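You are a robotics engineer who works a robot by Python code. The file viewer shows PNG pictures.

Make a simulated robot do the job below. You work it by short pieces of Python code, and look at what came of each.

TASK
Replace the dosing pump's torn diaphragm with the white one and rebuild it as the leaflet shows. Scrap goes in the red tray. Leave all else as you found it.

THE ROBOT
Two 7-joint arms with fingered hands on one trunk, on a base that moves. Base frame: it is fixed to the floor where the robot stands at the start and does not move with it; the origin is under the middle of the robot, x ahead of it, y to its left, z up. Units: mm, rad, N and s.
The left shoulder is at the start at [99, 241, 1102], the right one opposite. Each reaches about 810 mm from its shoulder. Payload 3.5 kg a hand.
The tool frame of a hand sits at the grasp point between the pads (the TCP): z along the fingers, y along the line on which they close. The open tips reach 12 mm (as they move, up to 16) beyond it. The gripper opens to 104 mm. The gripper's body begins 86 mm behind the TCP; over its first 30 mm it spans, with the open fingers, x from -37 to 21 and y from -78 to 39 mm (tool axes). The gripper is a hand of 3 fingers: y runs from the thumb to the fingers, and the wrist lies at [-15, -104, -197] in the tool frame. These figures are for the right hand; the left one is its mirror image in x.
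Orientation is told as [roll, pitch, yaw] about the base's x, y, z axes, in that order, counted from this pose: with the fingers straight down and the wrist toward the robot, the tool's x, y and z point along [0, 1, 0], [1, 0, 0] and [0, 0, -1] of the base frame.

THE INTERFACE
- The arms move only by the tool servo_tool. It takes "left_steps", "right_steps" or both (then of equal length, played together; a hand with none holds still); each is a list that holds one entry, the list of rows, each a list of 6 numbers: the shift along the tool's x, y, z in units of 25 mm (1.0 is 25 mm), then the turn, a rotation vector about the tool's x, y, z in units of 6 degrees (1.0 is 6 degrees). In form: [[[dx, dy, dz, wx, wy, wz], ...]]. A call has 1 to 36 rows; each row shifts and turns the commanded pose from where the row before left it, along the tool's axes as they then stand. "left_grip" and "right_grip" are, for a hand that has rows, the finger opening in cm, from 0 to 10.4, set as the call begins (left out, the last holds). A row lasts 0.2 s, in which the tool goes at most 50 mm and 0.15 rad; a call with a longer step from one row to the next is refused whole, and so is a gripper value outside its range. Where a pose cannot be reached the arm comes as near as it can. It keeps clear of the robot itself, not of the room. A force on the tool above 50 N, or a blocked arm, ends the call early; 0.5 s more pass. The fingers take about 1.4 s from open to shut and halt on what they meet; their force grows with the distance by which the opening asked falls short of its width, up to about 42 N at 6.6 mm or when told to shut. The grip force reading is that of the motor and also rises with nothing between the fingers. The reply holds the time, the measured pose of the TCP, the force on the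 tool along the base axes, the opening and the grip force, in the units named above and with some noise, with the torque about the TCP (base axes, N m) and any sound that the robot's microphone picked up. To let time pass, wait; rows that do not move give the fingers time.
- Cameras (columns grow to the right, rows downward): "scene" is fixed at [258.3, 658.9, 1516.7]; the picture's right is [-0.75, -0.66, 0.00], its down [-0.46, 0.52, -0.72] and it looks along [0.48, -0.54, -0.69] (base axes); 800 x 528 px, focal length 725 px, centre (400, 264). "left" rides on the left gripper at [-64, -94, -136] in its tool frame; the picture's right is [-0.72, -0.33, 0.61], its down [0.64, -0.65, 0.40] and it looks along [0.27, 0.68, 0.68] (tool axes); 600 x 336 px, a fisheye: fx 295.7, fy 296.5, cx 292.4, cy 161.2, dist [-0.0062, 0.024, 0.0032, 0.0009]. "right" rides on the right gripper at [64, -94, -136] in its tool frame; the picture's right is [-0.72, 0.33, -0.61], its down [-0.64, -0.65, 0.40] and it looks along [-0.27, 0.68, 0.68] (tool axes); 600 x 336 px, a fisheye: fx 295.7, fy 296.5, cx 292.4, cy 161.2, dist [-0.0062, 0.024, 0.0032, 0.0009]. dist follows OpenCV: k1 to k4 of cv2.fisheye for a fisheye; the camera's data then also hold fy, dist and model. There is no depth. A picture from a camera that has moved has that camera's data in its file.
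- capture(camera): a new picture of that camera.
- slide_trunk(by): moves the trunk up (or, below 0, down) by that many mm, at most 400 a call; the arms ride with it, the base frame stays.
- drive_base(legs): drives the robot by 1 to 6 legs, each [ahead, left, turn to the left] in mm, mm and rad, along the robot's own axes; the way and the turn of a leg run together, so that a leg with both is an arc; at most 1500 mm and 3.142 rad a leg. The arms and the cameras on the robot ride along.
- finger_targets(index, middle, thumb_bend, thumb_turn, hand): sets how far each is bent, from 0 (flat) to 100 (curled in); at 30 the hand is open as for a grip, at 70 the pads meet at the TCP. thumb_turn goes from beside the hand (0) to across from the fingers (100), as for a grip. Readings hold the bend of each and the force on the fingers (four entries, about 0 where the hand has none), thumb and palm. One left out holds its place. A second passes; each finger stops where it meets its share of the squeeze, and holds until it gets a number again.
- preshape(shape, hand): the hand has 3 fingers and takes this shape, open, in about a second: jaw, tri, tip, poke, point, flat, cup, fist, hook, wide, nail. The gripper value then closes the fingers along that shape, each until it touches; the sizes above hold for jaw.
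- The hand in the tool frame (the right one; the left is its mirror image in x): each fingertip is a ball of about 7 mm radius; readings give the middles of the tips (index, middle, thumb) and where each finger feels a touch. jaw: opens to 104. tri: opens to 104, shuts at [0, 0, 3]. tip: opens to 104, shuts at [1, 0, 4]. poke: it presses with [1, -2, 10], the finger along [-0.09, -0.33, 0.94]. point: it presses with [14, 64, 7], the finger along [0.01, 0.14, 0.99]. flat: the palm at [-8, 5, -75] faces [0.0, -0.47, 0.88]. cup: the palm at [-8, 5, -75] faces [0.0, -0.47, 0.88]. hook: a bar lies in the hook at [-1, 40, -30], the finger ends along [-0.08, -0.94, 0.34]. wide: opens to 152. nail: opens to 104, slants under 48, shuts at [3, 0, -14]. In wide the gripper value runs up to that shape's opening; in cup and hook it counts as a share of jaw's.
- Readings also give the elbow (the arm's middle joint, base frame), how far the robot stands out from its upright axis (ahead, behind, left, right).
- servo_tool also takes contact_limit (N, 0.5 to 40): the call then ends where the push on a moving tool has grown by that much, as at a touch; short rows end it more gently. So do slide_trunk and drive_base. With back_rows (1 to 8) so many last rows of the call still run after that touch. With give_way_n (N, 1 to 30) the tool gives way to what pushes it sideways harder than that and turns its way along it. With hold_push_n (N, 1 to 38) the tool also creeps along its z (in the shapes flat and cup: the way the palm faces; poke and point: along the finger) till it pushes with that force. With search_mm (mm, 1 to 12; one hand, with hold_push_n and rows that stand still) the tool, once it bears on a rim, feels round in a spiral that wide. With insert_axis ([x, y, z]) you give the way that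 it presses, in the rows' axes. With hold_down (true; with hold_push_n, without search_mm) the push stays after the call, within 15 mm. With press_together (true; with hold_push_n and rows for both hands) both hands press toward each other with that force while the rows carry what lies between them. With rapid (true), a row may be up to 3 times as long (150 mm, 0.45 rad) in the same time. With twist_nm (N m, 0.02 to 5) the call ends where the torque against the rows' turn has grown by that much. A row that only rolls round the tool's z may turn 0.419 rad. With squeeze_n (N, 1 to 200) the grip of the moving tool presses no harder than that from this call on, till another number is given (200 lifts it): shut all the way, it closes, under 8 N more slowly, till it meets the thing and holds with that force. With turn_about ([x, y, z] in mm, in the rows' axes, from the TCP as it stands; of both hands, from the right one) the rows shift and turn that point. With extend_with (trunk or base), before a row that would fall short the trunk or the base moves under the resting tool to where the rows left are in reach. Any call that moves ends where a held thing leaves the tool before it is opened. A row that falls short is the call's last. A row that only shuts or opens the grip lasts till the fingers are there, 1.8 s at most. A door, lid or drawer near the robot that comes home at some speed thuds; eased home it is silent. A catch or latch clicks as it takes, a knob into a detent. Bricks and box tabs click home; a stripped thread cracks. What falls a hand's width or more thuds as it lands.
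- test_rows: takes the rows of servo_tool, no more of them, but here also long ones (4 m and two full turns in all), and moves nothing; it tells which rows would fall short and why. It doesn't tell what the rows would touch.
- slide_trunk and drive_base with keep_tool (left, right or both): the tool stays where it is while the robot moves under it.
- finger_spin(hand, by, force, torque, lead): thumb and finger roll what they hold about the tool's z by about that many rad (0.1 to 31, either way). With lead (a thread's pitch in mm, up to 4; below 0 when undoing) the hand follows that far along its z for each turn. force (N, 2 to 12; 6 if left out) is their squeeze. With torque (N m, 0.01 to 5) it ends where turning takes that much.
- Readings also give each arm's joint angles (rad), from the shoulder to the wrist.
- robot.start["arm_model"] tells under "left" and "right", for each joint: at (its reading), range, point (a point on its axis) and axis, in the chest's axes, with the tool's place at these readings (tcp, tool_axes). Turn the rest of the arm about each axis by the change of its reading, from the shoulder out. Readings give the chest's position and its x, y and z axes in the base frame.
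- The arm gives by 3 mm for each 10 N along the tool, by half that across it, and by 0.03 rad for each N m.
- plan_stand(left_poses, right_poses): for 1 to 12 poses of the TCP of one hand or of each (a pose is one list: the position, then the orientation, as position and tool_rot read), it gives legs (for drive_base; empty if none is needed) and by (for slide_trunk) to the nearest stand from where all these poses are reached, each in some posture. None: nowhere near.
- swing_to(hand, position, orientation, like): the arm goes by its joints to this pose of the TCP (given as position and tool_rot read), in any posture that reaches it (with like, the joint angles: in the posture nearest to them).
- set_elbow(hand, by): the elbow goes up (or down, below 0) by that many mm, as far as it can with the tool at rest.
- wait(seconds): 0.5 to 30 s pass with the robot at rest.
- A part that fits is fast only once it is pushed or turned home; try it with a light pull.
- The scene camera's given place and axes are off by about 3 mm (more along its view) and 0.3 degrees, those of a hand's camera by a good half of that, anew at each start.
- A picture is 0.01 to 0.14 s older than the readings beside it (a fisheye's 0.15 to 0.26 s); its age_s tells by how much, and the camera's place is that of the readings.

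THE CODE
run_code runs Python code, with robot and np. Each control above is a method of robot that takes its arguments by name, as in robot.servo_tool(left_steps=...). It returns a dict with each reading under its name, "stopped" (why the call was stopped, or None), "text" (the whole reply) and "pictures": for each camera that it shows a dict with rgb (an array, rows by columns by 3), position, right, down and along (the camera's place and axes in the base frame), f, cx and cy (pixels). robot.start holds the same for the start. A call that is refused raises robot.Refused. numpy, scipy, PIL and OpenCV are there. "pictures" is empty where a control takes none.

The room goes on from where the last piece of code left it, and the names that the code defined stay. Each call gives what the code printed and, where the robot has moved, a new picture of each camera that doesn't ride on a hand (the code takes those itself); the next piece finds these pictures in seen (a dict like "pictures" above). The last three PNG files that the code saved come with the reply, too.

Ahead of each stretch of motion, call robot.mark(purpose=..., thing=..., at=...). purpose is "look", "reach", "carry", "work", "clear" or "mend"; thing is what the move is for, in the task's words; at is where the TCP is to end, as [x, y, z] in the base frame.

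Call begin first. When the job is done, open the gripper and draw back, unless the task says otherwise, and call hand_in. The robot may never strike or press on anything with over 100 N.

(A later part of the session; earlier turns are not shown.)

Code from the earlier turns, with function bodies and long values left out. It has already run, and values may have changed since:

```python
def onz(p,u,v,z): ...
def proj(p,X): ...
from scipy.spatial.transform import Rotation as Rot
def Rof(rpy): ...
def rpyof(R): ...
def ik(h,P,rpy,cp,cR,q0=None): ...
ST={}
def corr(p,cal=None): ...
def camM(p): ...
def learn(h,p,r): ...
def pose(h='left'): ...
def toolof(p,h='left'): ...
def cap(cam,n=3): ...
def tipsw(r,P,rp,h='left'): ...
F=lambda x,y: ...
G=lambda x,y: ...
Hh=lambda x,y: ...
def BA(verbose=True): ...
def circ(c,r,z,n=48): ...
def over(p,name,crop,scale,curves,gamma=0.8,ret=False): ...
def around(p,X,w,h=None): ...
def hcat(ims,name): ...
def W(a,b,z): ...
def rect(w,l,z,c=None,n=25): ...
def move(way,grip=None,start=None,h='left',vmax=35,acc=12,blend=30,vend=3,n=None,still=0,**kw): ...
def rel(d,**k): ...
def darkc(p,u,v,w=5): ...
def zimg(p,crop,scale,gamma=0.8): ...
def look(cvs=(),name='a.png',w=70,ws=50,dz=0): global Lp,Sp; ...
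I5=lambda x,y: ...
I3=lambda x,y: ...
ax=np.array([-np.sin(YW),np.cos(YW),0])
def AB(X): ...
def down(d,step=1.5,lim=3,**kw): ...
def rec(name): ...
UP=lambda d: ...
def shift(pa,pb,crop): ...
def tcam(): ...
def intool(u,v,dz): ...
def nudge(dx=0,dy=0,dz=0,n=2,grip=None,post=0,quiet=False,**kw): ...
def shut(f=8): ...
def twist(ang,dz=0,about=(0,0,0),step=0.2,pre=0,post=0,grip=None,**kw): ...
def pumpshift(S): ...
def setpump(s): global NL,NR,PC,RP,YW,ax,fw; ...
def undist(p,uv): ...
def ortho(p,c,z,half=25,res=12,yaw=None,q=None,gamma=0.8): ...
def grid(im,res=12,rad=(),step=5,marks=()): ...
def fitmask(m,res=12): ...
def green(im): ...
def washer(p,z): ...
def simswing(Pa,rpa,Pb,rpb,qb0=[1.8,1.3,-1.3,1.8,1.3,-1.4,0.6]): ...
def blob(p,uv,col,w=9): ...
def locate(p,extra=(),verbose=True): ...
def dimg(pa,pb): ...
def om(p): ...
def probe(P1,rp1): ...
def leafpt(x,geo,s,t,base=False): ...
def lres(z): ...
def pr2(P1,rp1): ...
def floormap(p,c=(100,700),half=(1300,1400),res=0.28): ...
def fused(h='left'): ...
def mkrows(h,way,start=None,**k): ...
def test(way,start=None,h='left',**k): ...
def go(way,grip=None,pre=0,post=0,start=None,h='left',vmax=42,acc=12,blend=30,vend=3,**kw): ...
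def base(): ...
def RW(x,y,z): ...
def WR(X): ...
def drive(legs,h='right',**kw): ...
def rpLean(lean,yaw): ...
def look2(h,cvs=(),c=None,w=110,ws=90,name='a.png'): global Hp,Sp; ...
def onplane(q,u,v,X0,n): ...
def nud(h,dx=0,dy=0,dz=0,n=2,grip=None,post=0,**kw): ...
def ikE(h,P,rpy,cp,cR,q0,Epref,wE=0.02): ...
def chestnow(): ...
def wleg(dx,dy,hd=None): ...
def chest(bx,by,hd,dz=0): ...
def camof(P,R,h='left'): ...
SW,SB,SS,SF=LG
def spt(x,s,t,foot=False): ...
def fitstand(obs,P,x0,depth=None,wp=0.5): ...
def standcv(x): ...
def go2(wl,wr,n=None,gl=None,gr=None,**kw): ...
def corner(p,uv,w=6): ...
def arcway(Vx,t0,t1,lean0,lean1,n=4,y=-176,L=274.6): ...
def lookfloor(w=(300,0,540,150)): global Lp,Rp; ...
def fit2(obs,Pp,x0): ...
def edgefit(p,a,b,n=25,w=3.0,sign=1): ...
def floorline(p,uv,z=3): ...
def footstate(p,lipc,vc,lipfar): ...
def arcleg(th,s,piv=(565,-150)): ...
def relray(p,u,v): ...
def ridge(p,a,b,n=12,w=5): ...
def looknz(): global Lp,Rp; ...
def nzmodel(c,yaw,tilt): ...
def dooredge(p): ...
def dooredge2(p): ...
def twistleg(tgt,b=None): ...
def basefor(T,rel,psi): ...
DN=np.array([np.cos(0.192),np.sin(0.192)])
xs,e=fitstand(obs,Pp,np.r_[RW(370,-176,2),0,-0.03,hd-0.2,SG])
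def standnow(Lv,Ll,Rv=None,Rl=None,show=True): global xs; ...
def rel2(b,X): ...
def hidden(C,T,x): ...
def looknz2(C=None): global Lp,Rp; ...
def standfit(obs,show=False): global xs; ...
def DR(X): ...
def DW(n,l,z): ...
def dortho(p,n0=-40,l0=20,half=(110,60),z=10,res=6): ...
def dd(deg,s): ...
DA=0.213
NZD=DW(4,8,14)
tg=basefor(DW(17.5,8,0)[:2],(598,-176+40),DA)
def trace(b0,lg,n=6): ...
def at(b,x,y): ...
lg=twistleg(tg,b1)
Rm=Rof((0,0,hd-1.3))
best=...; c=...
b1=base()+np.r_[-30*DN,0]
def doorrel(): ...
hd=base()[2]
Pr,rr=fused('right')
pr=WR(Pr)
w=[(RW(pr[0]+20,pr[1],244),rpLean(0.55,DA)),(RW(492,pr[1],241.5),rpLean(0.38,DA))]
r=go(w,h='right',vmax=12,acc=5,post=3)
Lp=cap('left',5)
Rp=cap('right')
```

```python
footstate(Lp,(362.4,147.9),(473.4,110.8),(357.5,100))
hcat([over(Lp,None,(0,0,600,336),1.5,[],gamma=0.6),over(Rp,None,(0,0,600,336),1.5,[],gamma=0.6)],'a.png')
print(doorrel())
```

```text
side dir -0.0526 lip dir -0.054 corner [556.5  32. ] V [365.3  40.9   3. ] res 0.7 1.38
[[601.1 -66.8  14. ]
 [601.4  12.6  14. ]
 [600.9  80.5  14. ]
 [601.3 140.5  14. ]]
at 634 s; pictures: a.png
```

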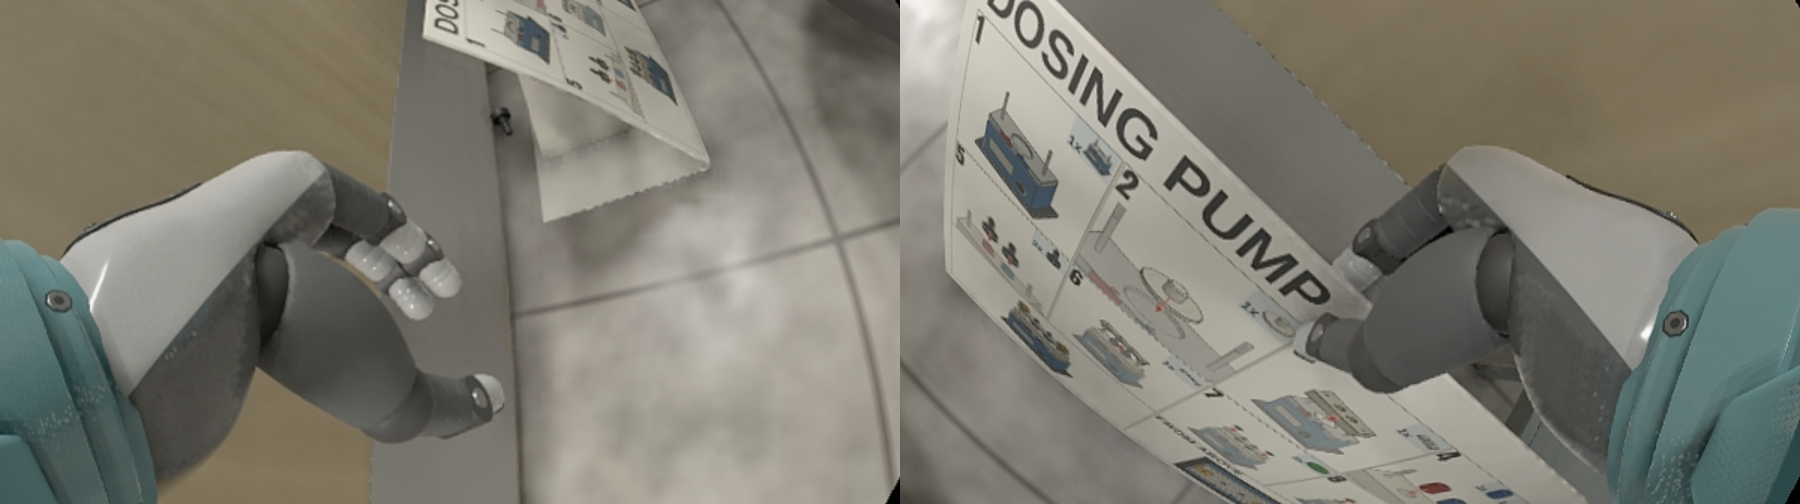

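```python
standfit([(Lp,'LL',(362.4,147.9)),(Lp,'VL',(473.4,110.5)),(Lp,'TL',(282,23)),(Rp,'VL',(31.5,179))]);print([WR(spt(xs,*a)) for a in [(SW/2,SF,1),(-SW/2,SF,1)]])
Pr,rr=fused('right');pr=WR(Pr)
w=[(RW(pr[0]+14,pr[1],pr[2]-1.2),rpLean(0.30,DA+0.02)),(RW(pr[0]+30,pr[1],pr[2]-1.2),rpLean(0.30,DA+0.02))]
print(test(w,h='right'))
r=go(w,h='right',vmax=5,acc=3,post=3,contact_limit=6);print(r['stands out'],WR(fused('right')[0]))
def looksc():
    global Lp,Rp
    Lp=cap('left',5);Rp=cap('right');print('door',dooredge2(cap('scene')))
    hcat([over(Lp,None,(300,20,520,170),4,[],gamma=0.6),over(Lp,None,(315,55,365,105),12,[],gamma=0.6)],'a.png')
looksc()
```

```text
[634.087, 774.224, 2.498, -0.002, 0.004, 0.177, -2.114, 272.134] [ 0.5  0.2 -0.1 -0.3 -0.1 -0.1  0.2 -0.4 -0.2  0.   0.  -0.2  0.2] yaw rel hand -0.042
{'VL': [-223.6, 181.5, 2.1], 'VR': [-230.1, -236.5, 2.9], 'LL': [-33.8, 178.6, 1.4], 'LR': [-40.2, -239.4, 2.2]}
[array([554.7,  31. ,   1.4]), array([ 536.6, -386.6,    2.2])]
True
t 636.1 stop: stopped in row 6 (right hand): the force on the tool changed by as much as was asked; the commanded pose now lies on the row's line, as far along as the tool got | P [779.7, 800.0, 241.2] rot [0.001, 0.313, 0.229] F [-0.6, -0.4, -0.5] T [0.04, 0.06, 0.03] gap 0.0 gf 31.9 
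    tips [[5.4, 4.4, 4.2], [-12.1, 3.8, 4.4], [1.2, -6.8, 1.6]] ff [19.1, 14.1, 0.1, 0.0, 33.2, 0.0]
    > right_touch: [[7.6, 1.0, 3.9], [-11.1, 0.4, 2.5], [-0.2, -3.0, 2.9]]
    > right joints allow a turn about the tool's z of: [0.698, -0.524]
    > stops so far: 1
    > stopped in row 6 (right hand): the force on the tool changed by as much as was asked; the commanded pose now lies on the row's line, as far along as the tool got
    rows 9 camP [779.6 800.5 240. ] [0.0048, 0.3145, 0.229] q [1.194, 0.265, -2.082, 0.836, -2.583, 0.461, -1.58] elbow [670.3, 654.0, 701.6]
[570.0, 240.0, 418.0, 371.0] [ 503.7 -175.9  240.6]
door [ 5.7 18.2 30.8 43.3 55.9  nan 81.1 93.6]
at 636 s; pictures: scene, a.png
```

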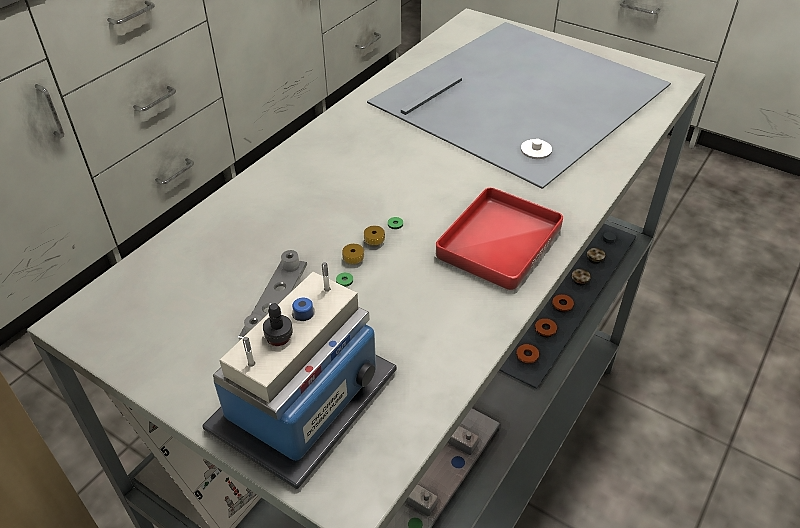

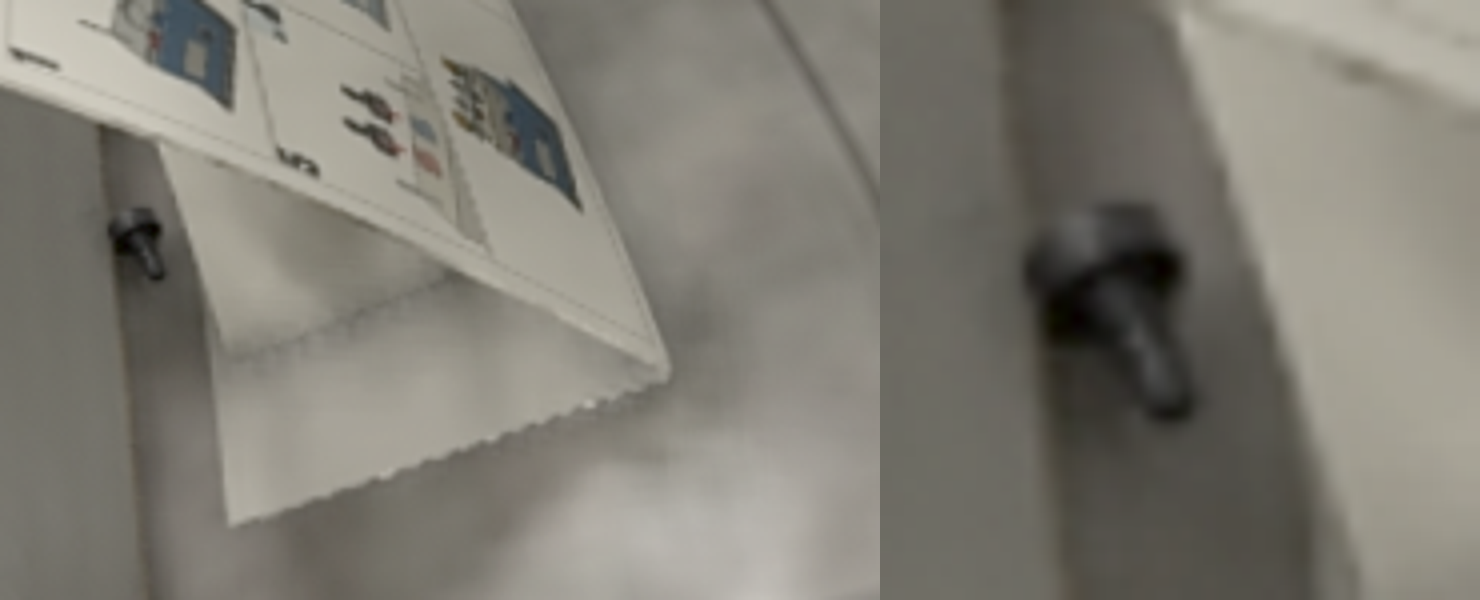

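```python
R_=Rof(fused('right')[1]);v=R_.T@np.array([0,0,1.5]);r=nud('right',*v,n=1,post=2)
r=drive([[24,0,0]],contact_limit=6);print(WR(fused('right')[0]))
looksc()
```

```text
t 636.8 stop: None | P [781.4, 797.7, 242.7] rot [0.0, 0.305, 0.226] F [-0.1, -0.3, -0.7] T [0.04, 0.02, -0.02] gap 0.0 gf 32.3 
    tips [[5.4, 4.4, 4.2], [-12.1, 3.8, 4.4], [1.2, -6.8, 1.6]] ff [19.3, 13.9, 0.0, 0.0, 32.5, 0.0]
    > left_mean force: [0.07, 0.1, 0.04]
    > right_mean force: [-0.1, 0.45, -1.33]
    > right_touch: [[6.8, 1.5, 2.7], [-10.7, -0.7, 2.8], [0.2, -3.2, 3.0]]
    > right joints allow a turn about the tool's z of: [0.698, -0.524]
    > stops so far: 1
t 637.8 stop: None | P [803.0, 803.8, 242.6] rot [0.0, 0.305, 0.227] F [-0.9, 0.0, -0.8] T [0.01, 0.05, 0.02] gap 0.0 gf 31.8 
    tips [[5.4, 4.4, 4.2], [-12.1, 3.8, 4.4], [1.2, -6.8, 1.6]] ff [18.4, 13.1, 0.0, 0.0, 32.6, 0.1]
    > right_touch: [[5.7, -0.3, 2.5], [-10.5, -0.7, 3.7], [0.8, -2.3, 2.7]]
    > stops so far: 1
    base [274.1, 866.8, 0.226] stands out [569.0, 240.0, 418.0, 374.0]
[ 500.8 -180.1  242.3]
door [ 5.6 18.1 30.6 43.3 55.8  nan 80.9 93.5]
at 638 s; pictures: scene, a.png
```

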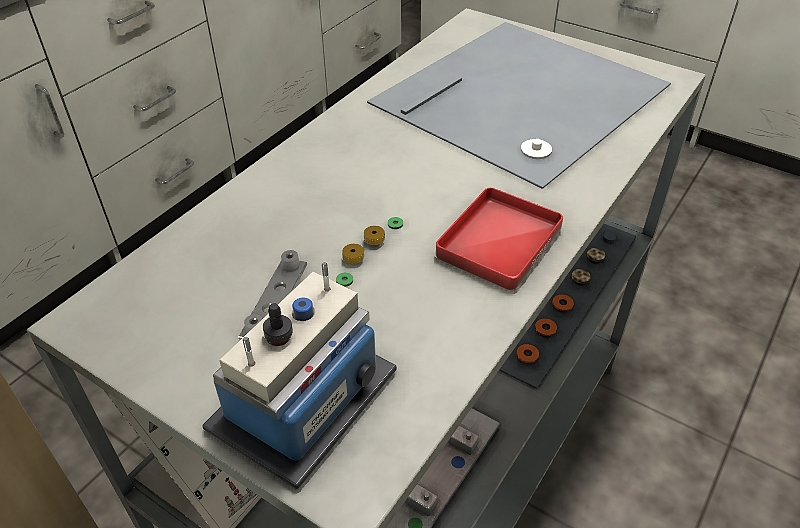

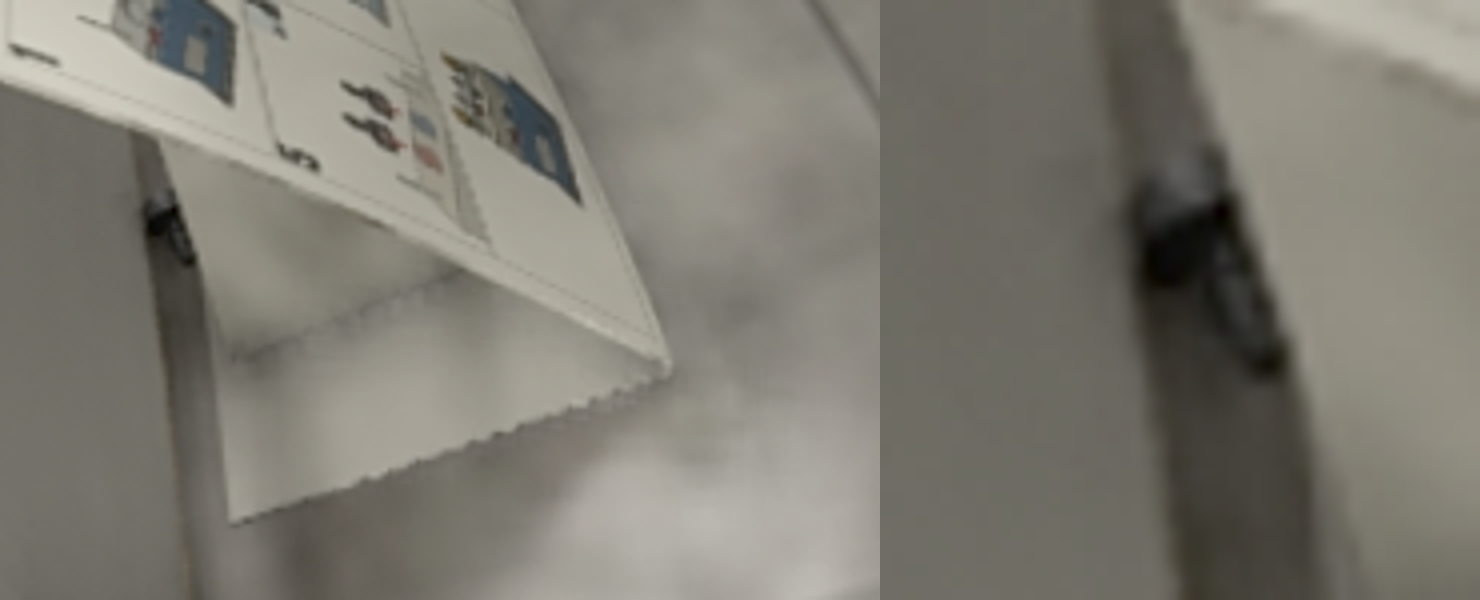

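```python
standfit([(Lp,'LL',(357.6,150.4)),(Lp,'VL',(467.6,111.5))]);LLr,LRr=[WR(spt(xs,*a)) for a in [(SW/2,SF,1),(-SW/2,SF,1)]];print(LLr,LRr,'lip at -150',np.interp(-152,[LRr[1],LLr[1]],[LRr[0],LLr[0]]))
footstate(Lp,(357.6,150.4),(467.6,111.5),(352.5,100))
print([WR(onz(corr(Lp),u,v,14)) for u,v in ridge(Lp,(337,85),(350,215),n=4,w=7)])
ims=[]
for cz in (15,18):
    c=WR(onz(corr(Lp),340.6,72.4,cz));print(c);ims.append(over(Lp,None,(322,55,362,100),14,nzmodel(c,np.pi/2+0.1,0.33+(cz-15)/30)+[np.linspace(spt(xs,SW/2,SF,1),spt(xs,-SW/2,SF,1),200)],gamma=0.6))
hcat(ims,'a.png')
```

```text
[669.463, 781.759, 2.484, 0.01, 0.001, 0.19, -1.419, 271.283] [-0.  -0.   0.  -0.  -0.   0.  -0.  -0.1  0.1] yaw rel hand -0.039
{'VL': [-190.2, 182.2, 4.6], 'VR': [-191.1, -235.9, 0.4], 'LL': [-0.4, 181.8, 4.4], 'LR': [-1.2, -236.2, 0.2]}
[563.5  30.6   4.4] [ 548.5 -387.2    0.2] lip at -150 556.9442316898037
side dir -0.0454 lip dir -0.0394 corner [564.8  29.8] V [373.7  36.4   3. ] res 0.76 0.35
[array([ 577.3, -123.6,   14. ]), array([580.4, -17.6,  14. ]), array([581.2,  68.3,  14. ]), array([583. , 141.5,  14. ])]
[ 567.6 -153.3   15. ]
[ 566.3 -149.8   18. ]
at 638 s; pictures: a.png
```

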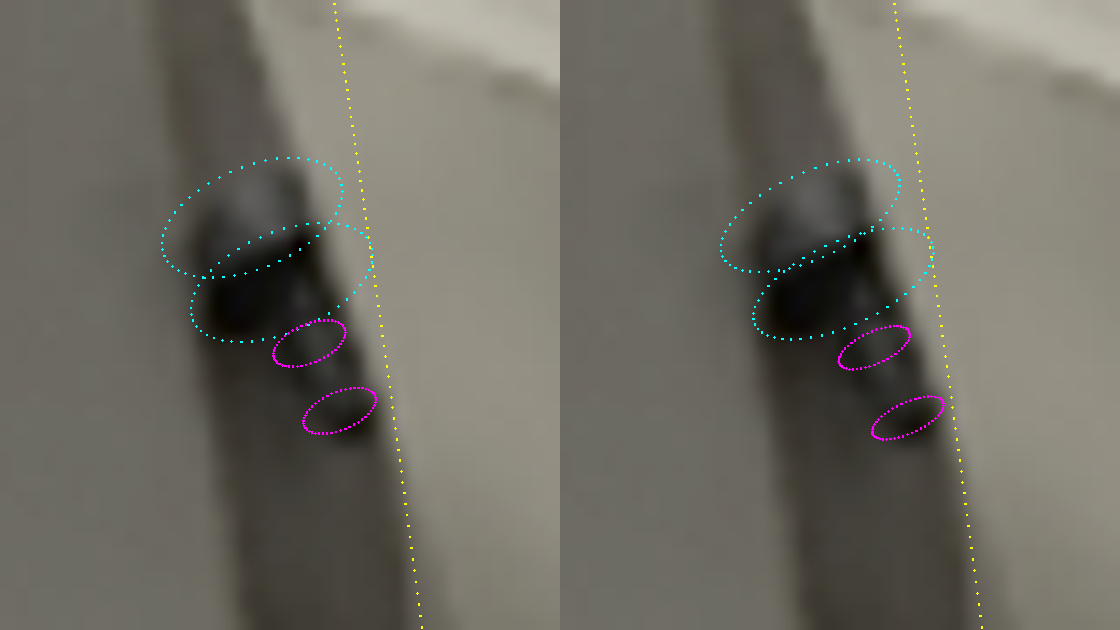

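```python
def rmove(dx,dy,dz,dl=0,dyaw=0,**kw):
    Pr,rr=fused('right');hd=base()[2];d=np.array([np.cos(hd)*dx-np.sin(hd)*dy,np.sin(hd)*dx+np.cos(hd)*dy,dz])
    Rn=Rot.from_euler('z',rr[2]+dyaw).as_matrix()@Rot.from_euler('y',dl).as_matrix()@Rot.from_euler('z',-rr[2]).as_matrix()@Rof(rr)
    k=dict(vmax=3,acc=3,vend=2,post=2);k.update(kw)
    r=go([(Pr+d,rpyof(Rn))],h='right',start=(Pr,rr),**k);print(r['stands out'],WR(fused('right')[0]));return r
r=rmove(6,0,0,-0.05,vmax=4)
looksc()
def gapnow(LL,VL):
    standfit([(Lp,'LL',LL),(Lp,'VL',VL)]);footstate(Lp,LL,VL,(LL[0]-5,100))
    print([WR(onz(corr(Lp),u,v,14)) for u,v in ridge(Lp,(338,100),(350,215),n=3,w=7)])
```

```text
t 639.3 stop: None | P [807.9, 805.7, 243.3] rot [-0.002, 0.262, 0.232] F [-2.1, -1.8, 0.1] T [0.01, 0.2, -0.01] gap 0.0 gf 32.3 
    tips [[5.4, 4.4, 4.2], [-12.1, 3.8, 4.4], [1.2, -6.8, 1.6]] ff [20.2, 12.8, 0.1, 0.0, 35.8, 0.1]
    > left_mean force: [0.15, 0.09, -0.05]
    > right_mean force: [-1.43, -1.16, 1.59]
    > right_touch: [[6.1, 1.4, 3.3], [-11.3, 0.6, 2.3], [0.1, -3.2, 2.3]]
    > right joints allow a turn about the tool's z of: [0.873, -0.698]
    > stops so far: 1
    rows 5 camP [807.  805.8 243.9] [-0.0008, 0.2606, 0.231] q [1.178, 0.286, -2.042, 0.867, -2.742, 0.489, -1.48] elbow [692.8, 654.5, 697.0]
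[572.0, 240.0, 418.0, 377.0] [ 508.3 -177.   243.6]
door [ 5.5 18.  30.7 43.2 55.7  nan 80.9 93.5]
at 639 s; pictures: scene, a.png
```

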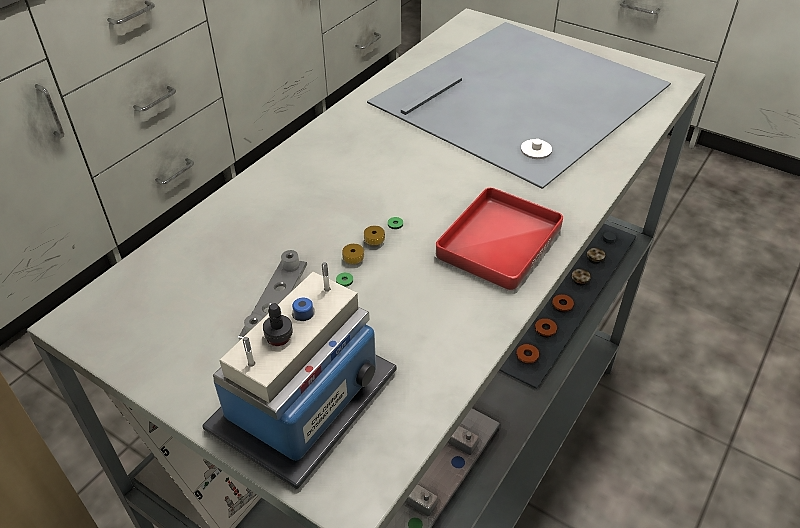

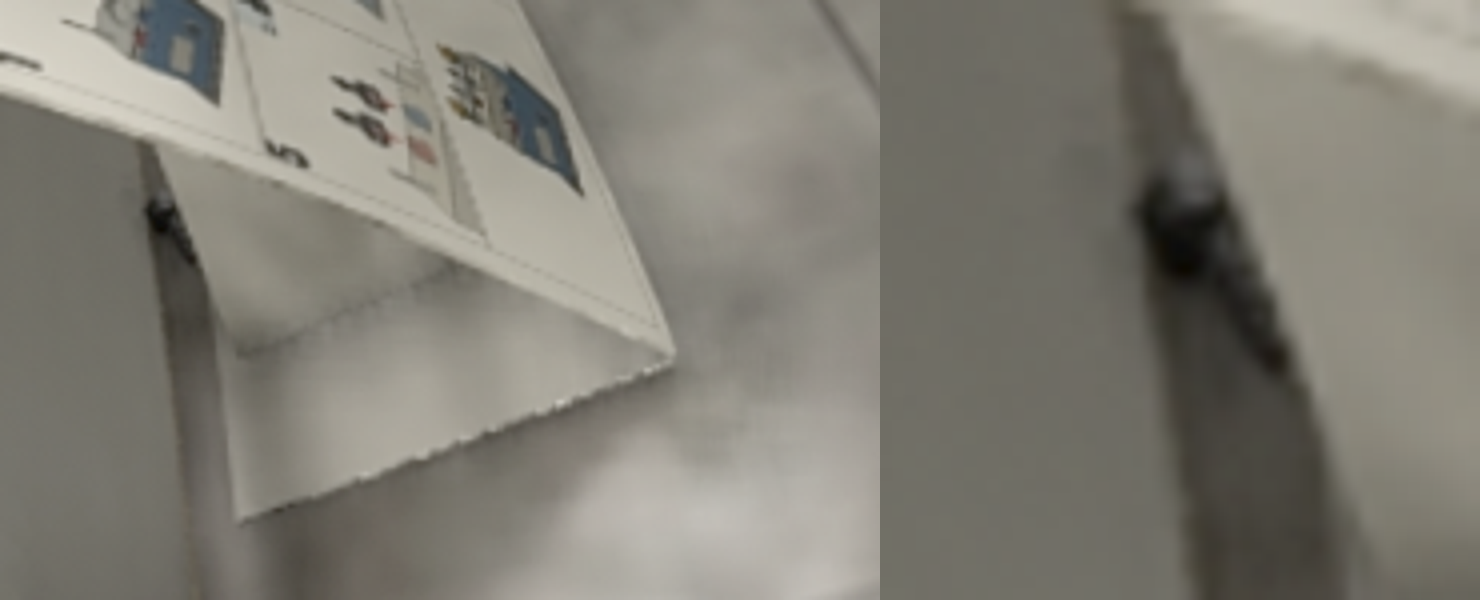

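```python
r=rmove(0,0,1.8,post=3)
looksc()
gapnow((359,150),(468,111))
```

```text
t 640.3 stop: None | P [807.5, 805.6, 246.4] rot [0.0, 0.259, 0.233] F [-0.8, 0.4, -2.6] T [-0.01, 0.09, 0.07] gap 0.0 gf 31.7 
    tips [[5.4, 4.4, 4.2], [-12.1, 3.8, 4.4], [-0.3, -6.7, 2.2]] ff [19.8, 13.4, 0.0, 0.0, 32.2, 0.1]
    > left_mean force: [0.01, -0.14, 0.23]
    > right_mean force: [-0.96, -0.12, -3.8]
    > right_touch: [[5.7, 1.3, 3.1], [-11.1, 0.3, 3.0], [-0.4, -2.9, 2.8]]
    > right joints allow a turn about the tool's z of: [0.873, -0.698]
    > stops so far: 1
    rows 1 camP [805.6 805.3 244.6] [-0.0001, 0.2603, 0.2328] q [1.18, 0.291, -2.04, 0.883, -2.751, 0.497, -1.475] elbow [692.8, 651.1, 700.1]
[572.0, 240.0, 418.0, 379.0] [ 507.4 -177.1  245.5]
door [41.  12.5 25.2 37.9 50.6  nan 76.2 89. ]
[659.81, 785.036, 12.395, -0.002, 0.061, 0.154, -3.021, 272.452] [-0.1 -0.1  0.1 -0.   0.   0.1 -0.1 -0.3  0.2] yaw rel hand -0.079
{'VL': [-191.5, 187.1, 11.9], 'VR': [-207.5, -230.7, 12.8], 'LL': [-2.2, 179.8, 0.4], 'LR': [-18.1, -237.9, 1.3]}
side dir -0.0374 lip dir -0.1402 corner [568.2  30.1] V [372.5  37.4   3. ] res 0.78 2.78
[array([586.3, -83.6,  14. ]), array([586.5,  43.6,  14. ]), array([584.2, 144.3,  14. ])]
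at 641 s; pictures: scene, a.png
```

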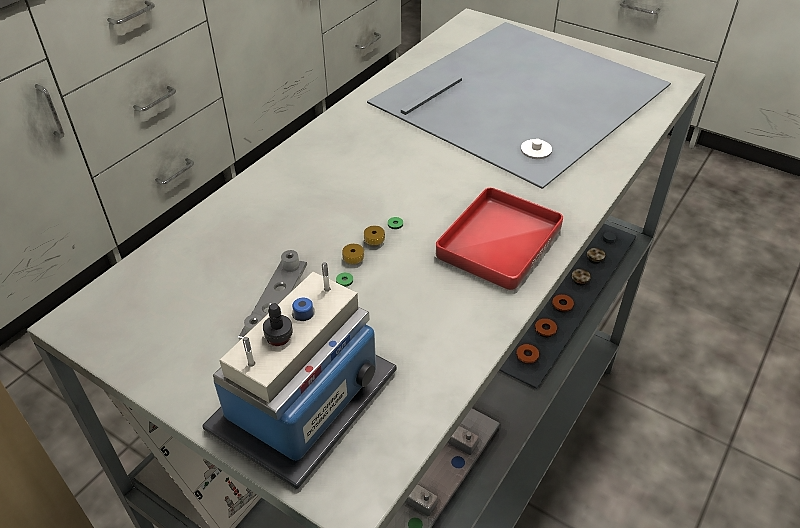

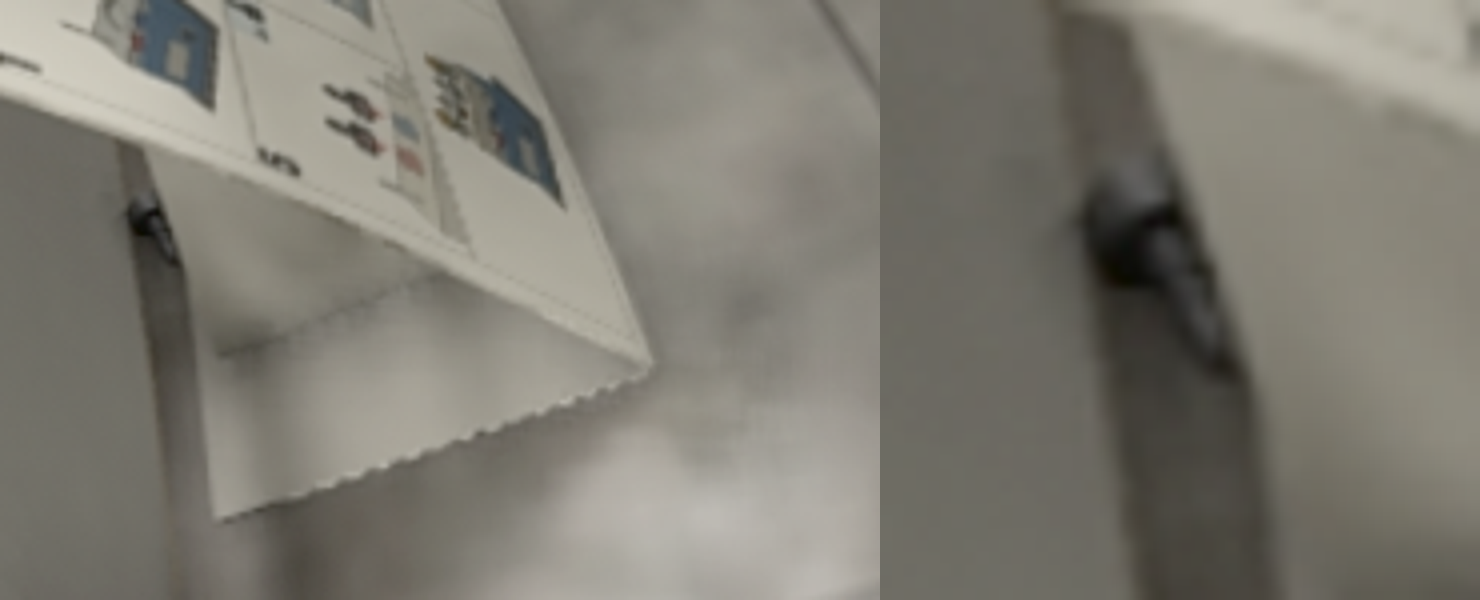

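```python
r=drive([[4,-30,0]],contact_limit=6);print(WR(fused('right')[0]))
looksc()
```

```text
t 642.2 stop: None | P [821.1, 777.0, 245.0] rot [0.001, 0.254, 0.23] F [0.4, 1.5, -0.8] T [0.06, 0.06, 0.0] gap 0.0 gf 32.4 
    tips [[5.1, 4.7, 3.9], [-12.1, 3.8, 4.4], [0.6, -6.9, 1.8]] ff [19.6, 12.9, 0.0, 0.1, 31.7, 0.0]
    > right_touch: [[4.6, 0.9, 3.1], [-9.5, 0.5, 3.5], [0.2, -3.1, 3.2]]
    > stops so far: 1
    base [284.4, 838.2, 0.216] stands out [572.0, 240.0, 418.0, 380.0]
[ 510.2 -174.7  245. ]
door [43.9 12.3 25.  37.7 50.4  nan 76.2 88.8]
at 642 s; pictures: scene, a.png
```

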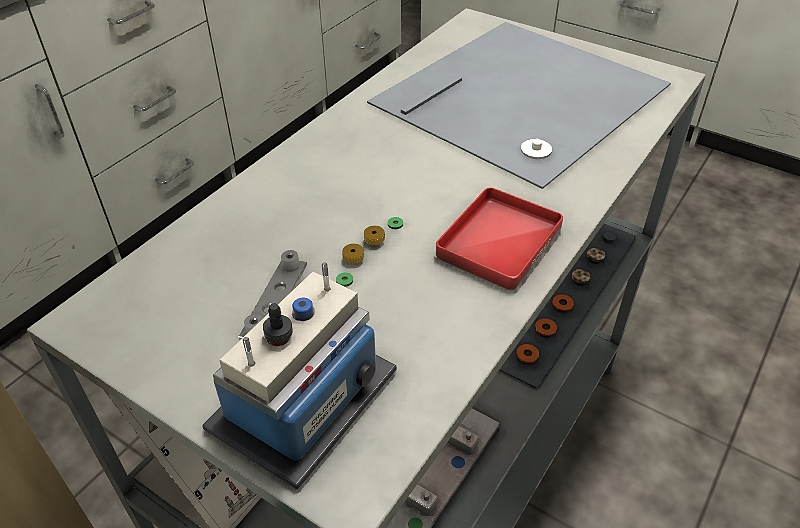

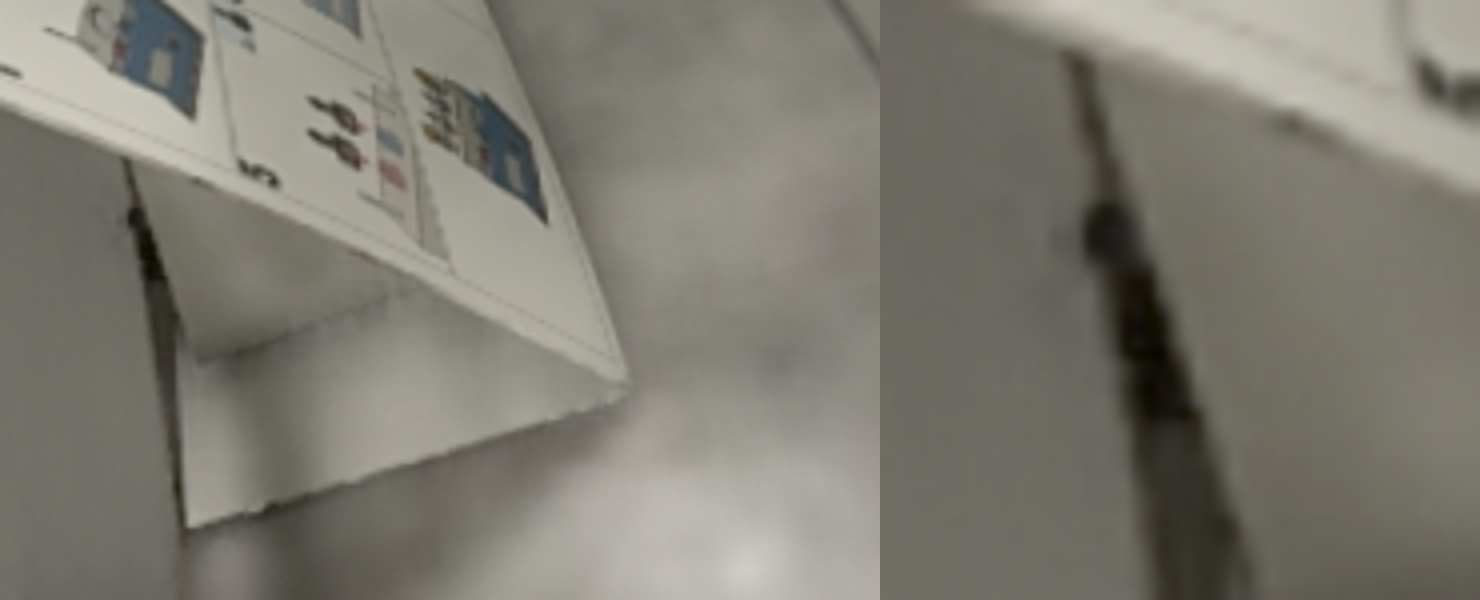

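```python
def lipat(y):
    A,B=[WR(spt(xs,*a)) for a in [(SW/2,SF,1),(-SW/2,SF,1)]];return np.interp(y,[B[1],A[1]],[B[0],A[0]]).round(1),np.interp(y,[B[1],A[1]],[B[2],A[2]]).round(1)
hcat([over(Lp,None,(240,0,480,170),4,[],gamma=0.6),over(Rp,None,(0,0,600,336),1.5,[],gamma=0.6)],'b.png')
standfit([(Lp,'LL',(346.4,151.7)),(Lp,'VL',(457.2,115.4))]);print(lipat(-145),lipat(30));footstate(Lp,(346.4,151.7),(457.2,115.4),(344.8,108))
print([WR(onz(corr(Lp),u,v,14)) for u,v in ridge(Lp,(338,110),(352,215),n=3,w=7)])
ims=[]
for c,yw in (((572,-146,18),np.pi/2-0.2),((569,-146,18),np.pi/2-0.4)):
    ims.append(over(Lp,None,(320,55,360,100),14,nzmodel(c,yw,0.43)+[np.linspace(spt(xs,SW/2,SF,1),spt(xs,-SW/2,SF,1),200)],gamma=0.5))
hcat(ims,'a.png')
```

```text
[696.15, 757.34, 2.48, 0.02, -0.034, 0.186, 0.827, 269.262] [ 0.   0.  -0.   0.  -0.  -0.   0.   0.1 -0.1] yaw rel hand -0.045
{'VL': [-168.0, 153.1, 6.7], 'VR': [-170.2, -264.9, -1.7], 'LL': [21.7, 151.9, 13.1], 'LR': [19.5, -266.0, 4.7]}
(np.float64(575.3), np.float64(9.5)) (np.float64(580.4), np.float64(13.0))
side dir -0.0788 lip dir -0.0491 corner [585.6  28.9] V [390.9  39.2   3. ] res 0.61 0.37
[array([583.5, -56.2,  14. ]), array([584.9,  55.6,  14. ]), array([581.5, 147.3,  14. ])]
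at 642 s; pictures: b.png, a.png
```

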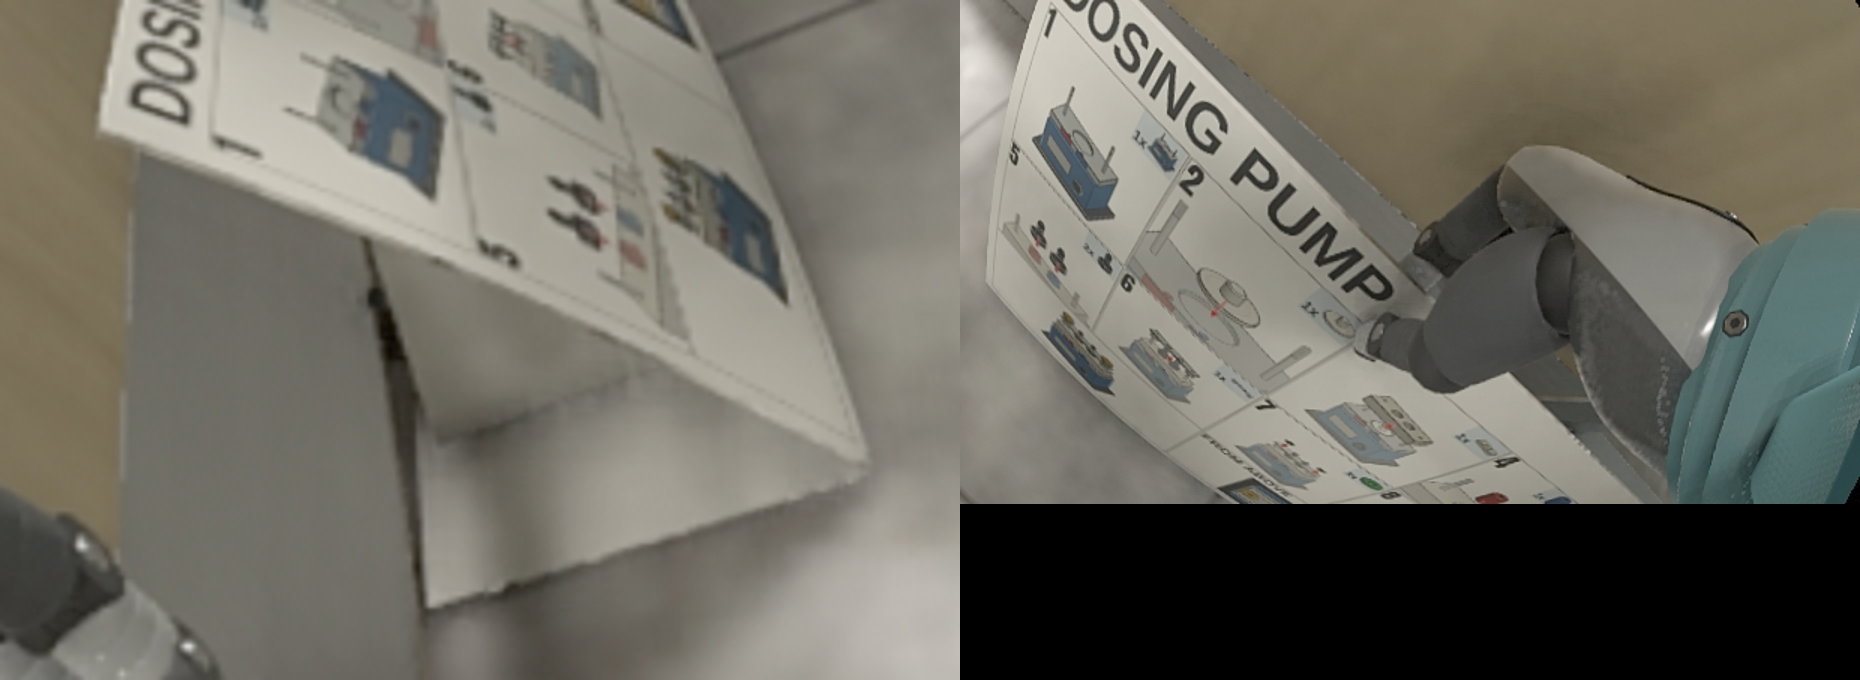

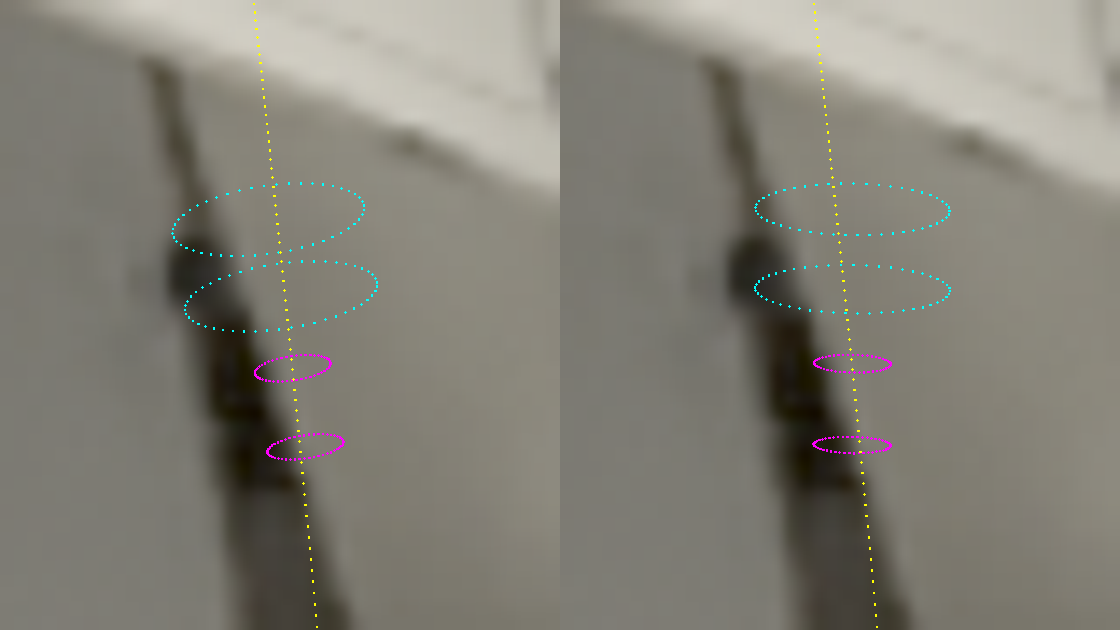

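```python
r=rmove(4,0,-2.5,post=2)
r=drive([[1,22,0]],contact_limit=6);print(WR(fused('right')[0]))
looksc()
```

```text
t 643.7 stop: None | P [826.3, 777.1, 243.4] rot [0.0, 0.256, 0.23] F [0.2, 0.2, -0.7] T [0.01, 0.1, -0.01] gap 0.0 gf 31.8 
    tips [[5.9, 4.2, 4.5], [-10.9, 2.0, 4.2], [0.6, -6.9, 1.8]] ff [20.6, 13.2, 0.0, 0.0, 33.1, 0.0]
    > left_mean force: [-0.07, 0.14, 0.08]
    > right_mean force: [-0.05, -0.03, -1.46]
    > right_touch: [[5.9, 0.1, 2.8], [-9.7, -0.6, 2.7], [0.0, -2.6, 2.7]]
    > right joints allow a turn about the tool's z of: [0.698, -0.698]
    > stops so far: 1
    rows 2 camP [824.7 777.5 242.1] [-0.0008, 0.2579, 0.2306] q [1.178, 0.274, -2.044, 0.836, -2.724, 0.471, -1.494] elbow [700.0, 626.3, 699.3]
[577.0, 240.0, 418.0, 373.0] [ 515.7 -176.   242.7]
t 644.7 stop: None | P [820.6, 798.7, 242.4] rot [-0.004, 0.257, 0.233] F [-0.6, -0.5, -2.7] T [0.0, 0.09, 0.05] gap 0.0 gf 32.5 
    tips [[5.9, 4.2, 4.5], [-10.9, 4.2, 3.7], [-0.3, -6.6, 1.9]] ff [19.6, 14.0, 0.0, 0.1, 33.0, 0.1]
    > right_touch: [[5.7, -0.1, 2.9], [-10.9, -0.2, 2.4], [0.3, -3.2, 3.0]]
    > stops so far: 1
    base [280.1, 863.8, 0.217] stands out [577.0, 240.0, 418.0, 373.0]
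[ 514.1 -179.7  241.7]
door [60.9 12.3 25.  37.7 50.5  nan 76.1 88.8]
at 645 s; pictures: scene, a.png
```

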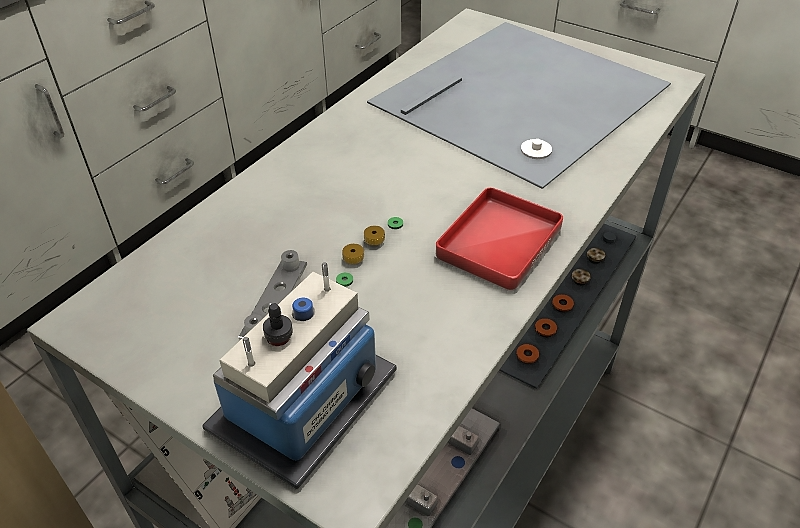

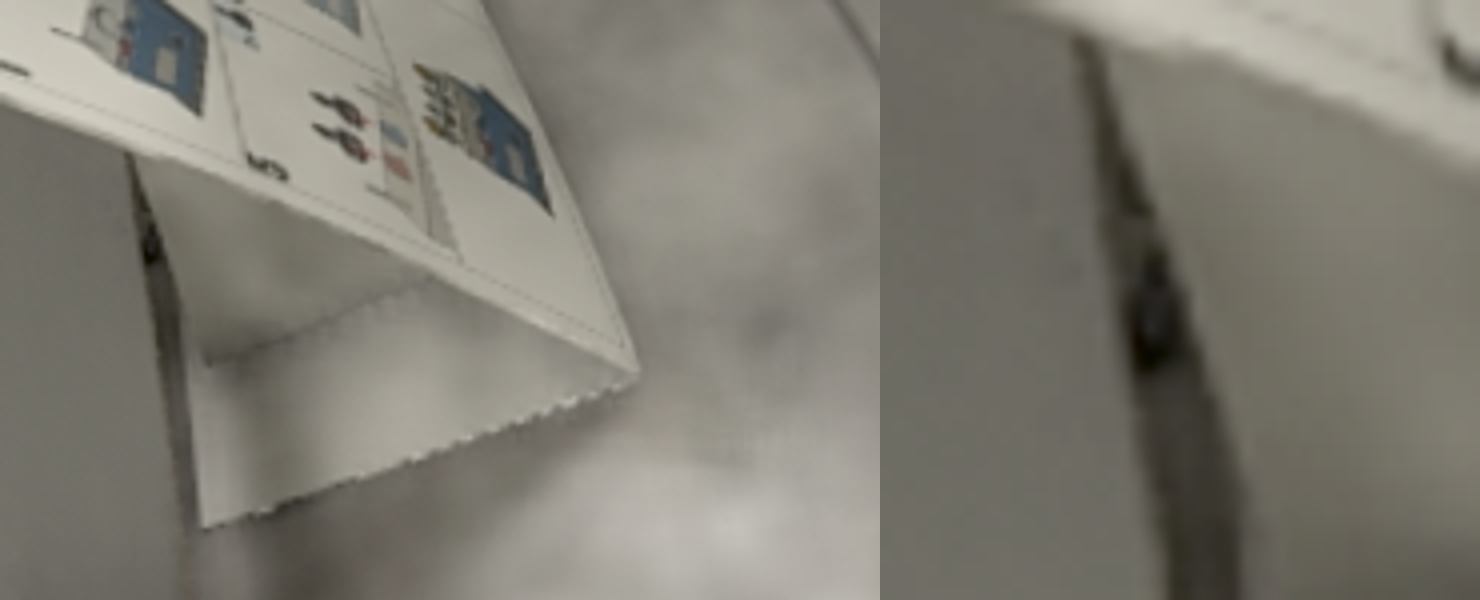

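```python
Lp=cap('left',12)
standfit([(Lp,'LL',(350.2,151.7)),(Lp,'VL',(459.4,113.8))]);print(lipat(-145),lipat(30));footstate(Lp,(350.2,151.7),(459.4,113.8),(346.5,108))
print([WR(onz(corr(Lp),u,v,14)) for u,v in ridge(Lp,(338,110),(352,215),n=3,w=7)])
tp=WR(onz(corr(Lp),337.9,83.6,5));print('tip',tp)
ims=[over(Lp,None,(326,62,352,95),18,[],gamma=0.4)]
for g in (25,45,70):
    t_=0.45;yw=np.pi/2-np.radians(g);a_=np.array([np.cos(yw)*np.cos(t_),np.sin(yw)*np.cos(t_),-np.sin(t_)]);c=tp-29*a_;print(g,c.round(1))
    ims.append(over(Lp,None,(326,62,352,95),18,nzmodel(c,yw,t_)+[np.linspace(spt(xs,SW/2,SF,1),spt(xs,-SW/2,SF,1),200)],gamma=0.4))
hcat(ims,'a.png')
```

```text
[684.72, 779.005, 5.35, 0.018, 0.017, 0.172, 0.531, 269.556] [ 0.   0.  -0.   0.  -0.  -0.   0.   0.1 -0. ] yaw rel hand -0.061
{'VL': [-172.1, 176.5, 9.2], 'VR': [-180.4, -241.4, 1.5], 'LL': [17.7, 172.8, 6.1], 'LR': [9.4, -245.1, -1.7]}
(np.float64(568.0), np.float64(2.8)) (np.float64(575.9), np.float64(6.1))
side dir -0.0396 lip dir -0.0256 corner [577.7  28.8] V [386.   34.7   3. ] res 0.83 0.29
[array([580.6, -58.9,  14. ]), array([582. ,  52.6,  14. ]), array([578.8, 144. ,  14. ])]
tip [ 583.2 -136.5    5. ]
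25 [ 572.2 -160.2   17.6]
45 [ 564.7 -155.    17.6]
70 [ 558.7 -145.4   17.6]
at 645 s; pictures: a.png
```

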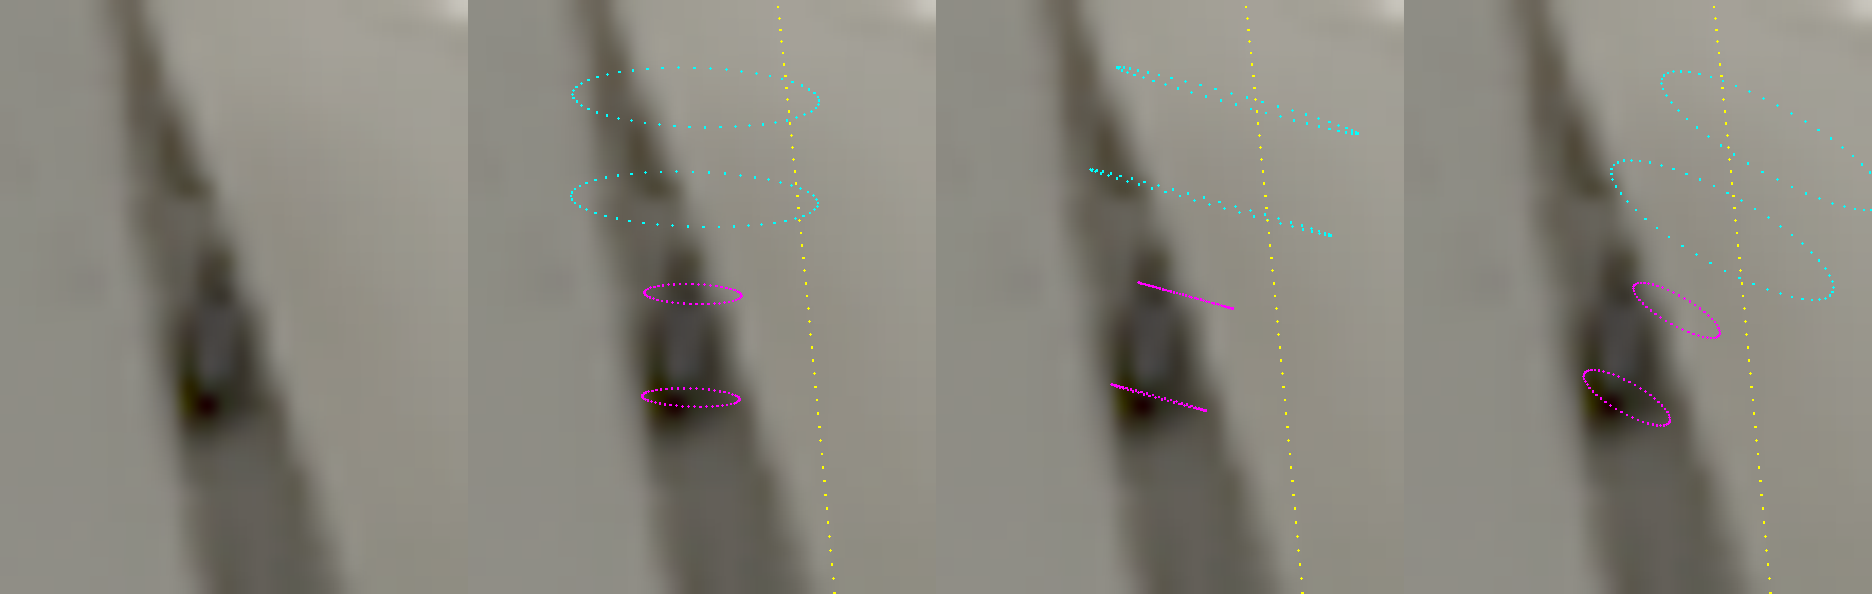

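```python
Pr,rr=fused('right');pr=WR(Pr)
for dl in (-0.07,-0.1,-0.13):
    print(dl,test([(RW(pr[0]+8,pr[1]+14,pr[2]),rpLean(0.257+dl,rr[2]))],h='right',vmax=5),ik('right',RW(pr[0]+8,pr[1]+14,pr[2]),rpLean(0.257+dl,rr[2]),*chestnow(),np.array(ST['right_joint angles']))[0].round(2))
```

```text
-0.07 True [ 1.23  0.19 -2.28  0.82 -2.86  0.47 -1.13]
right hand would fall short: row 7 (row 7: joint 3, 5 at its end (1 is at the shoulder); short by 3.0 mm and 0.017 rad; another posture of the arm reaches the last pose; with extend_with the robot looks for a place from which the rows are in reach)
-0.1 False [ 1.3   0.1  -2.57  0.82 -2.86  0.46 -0.84]
-0.13 True [ 1.3   0.1  -2.57  0.82 -2.86  0.49 -0.84]
at 645 s; pictures: scene
```

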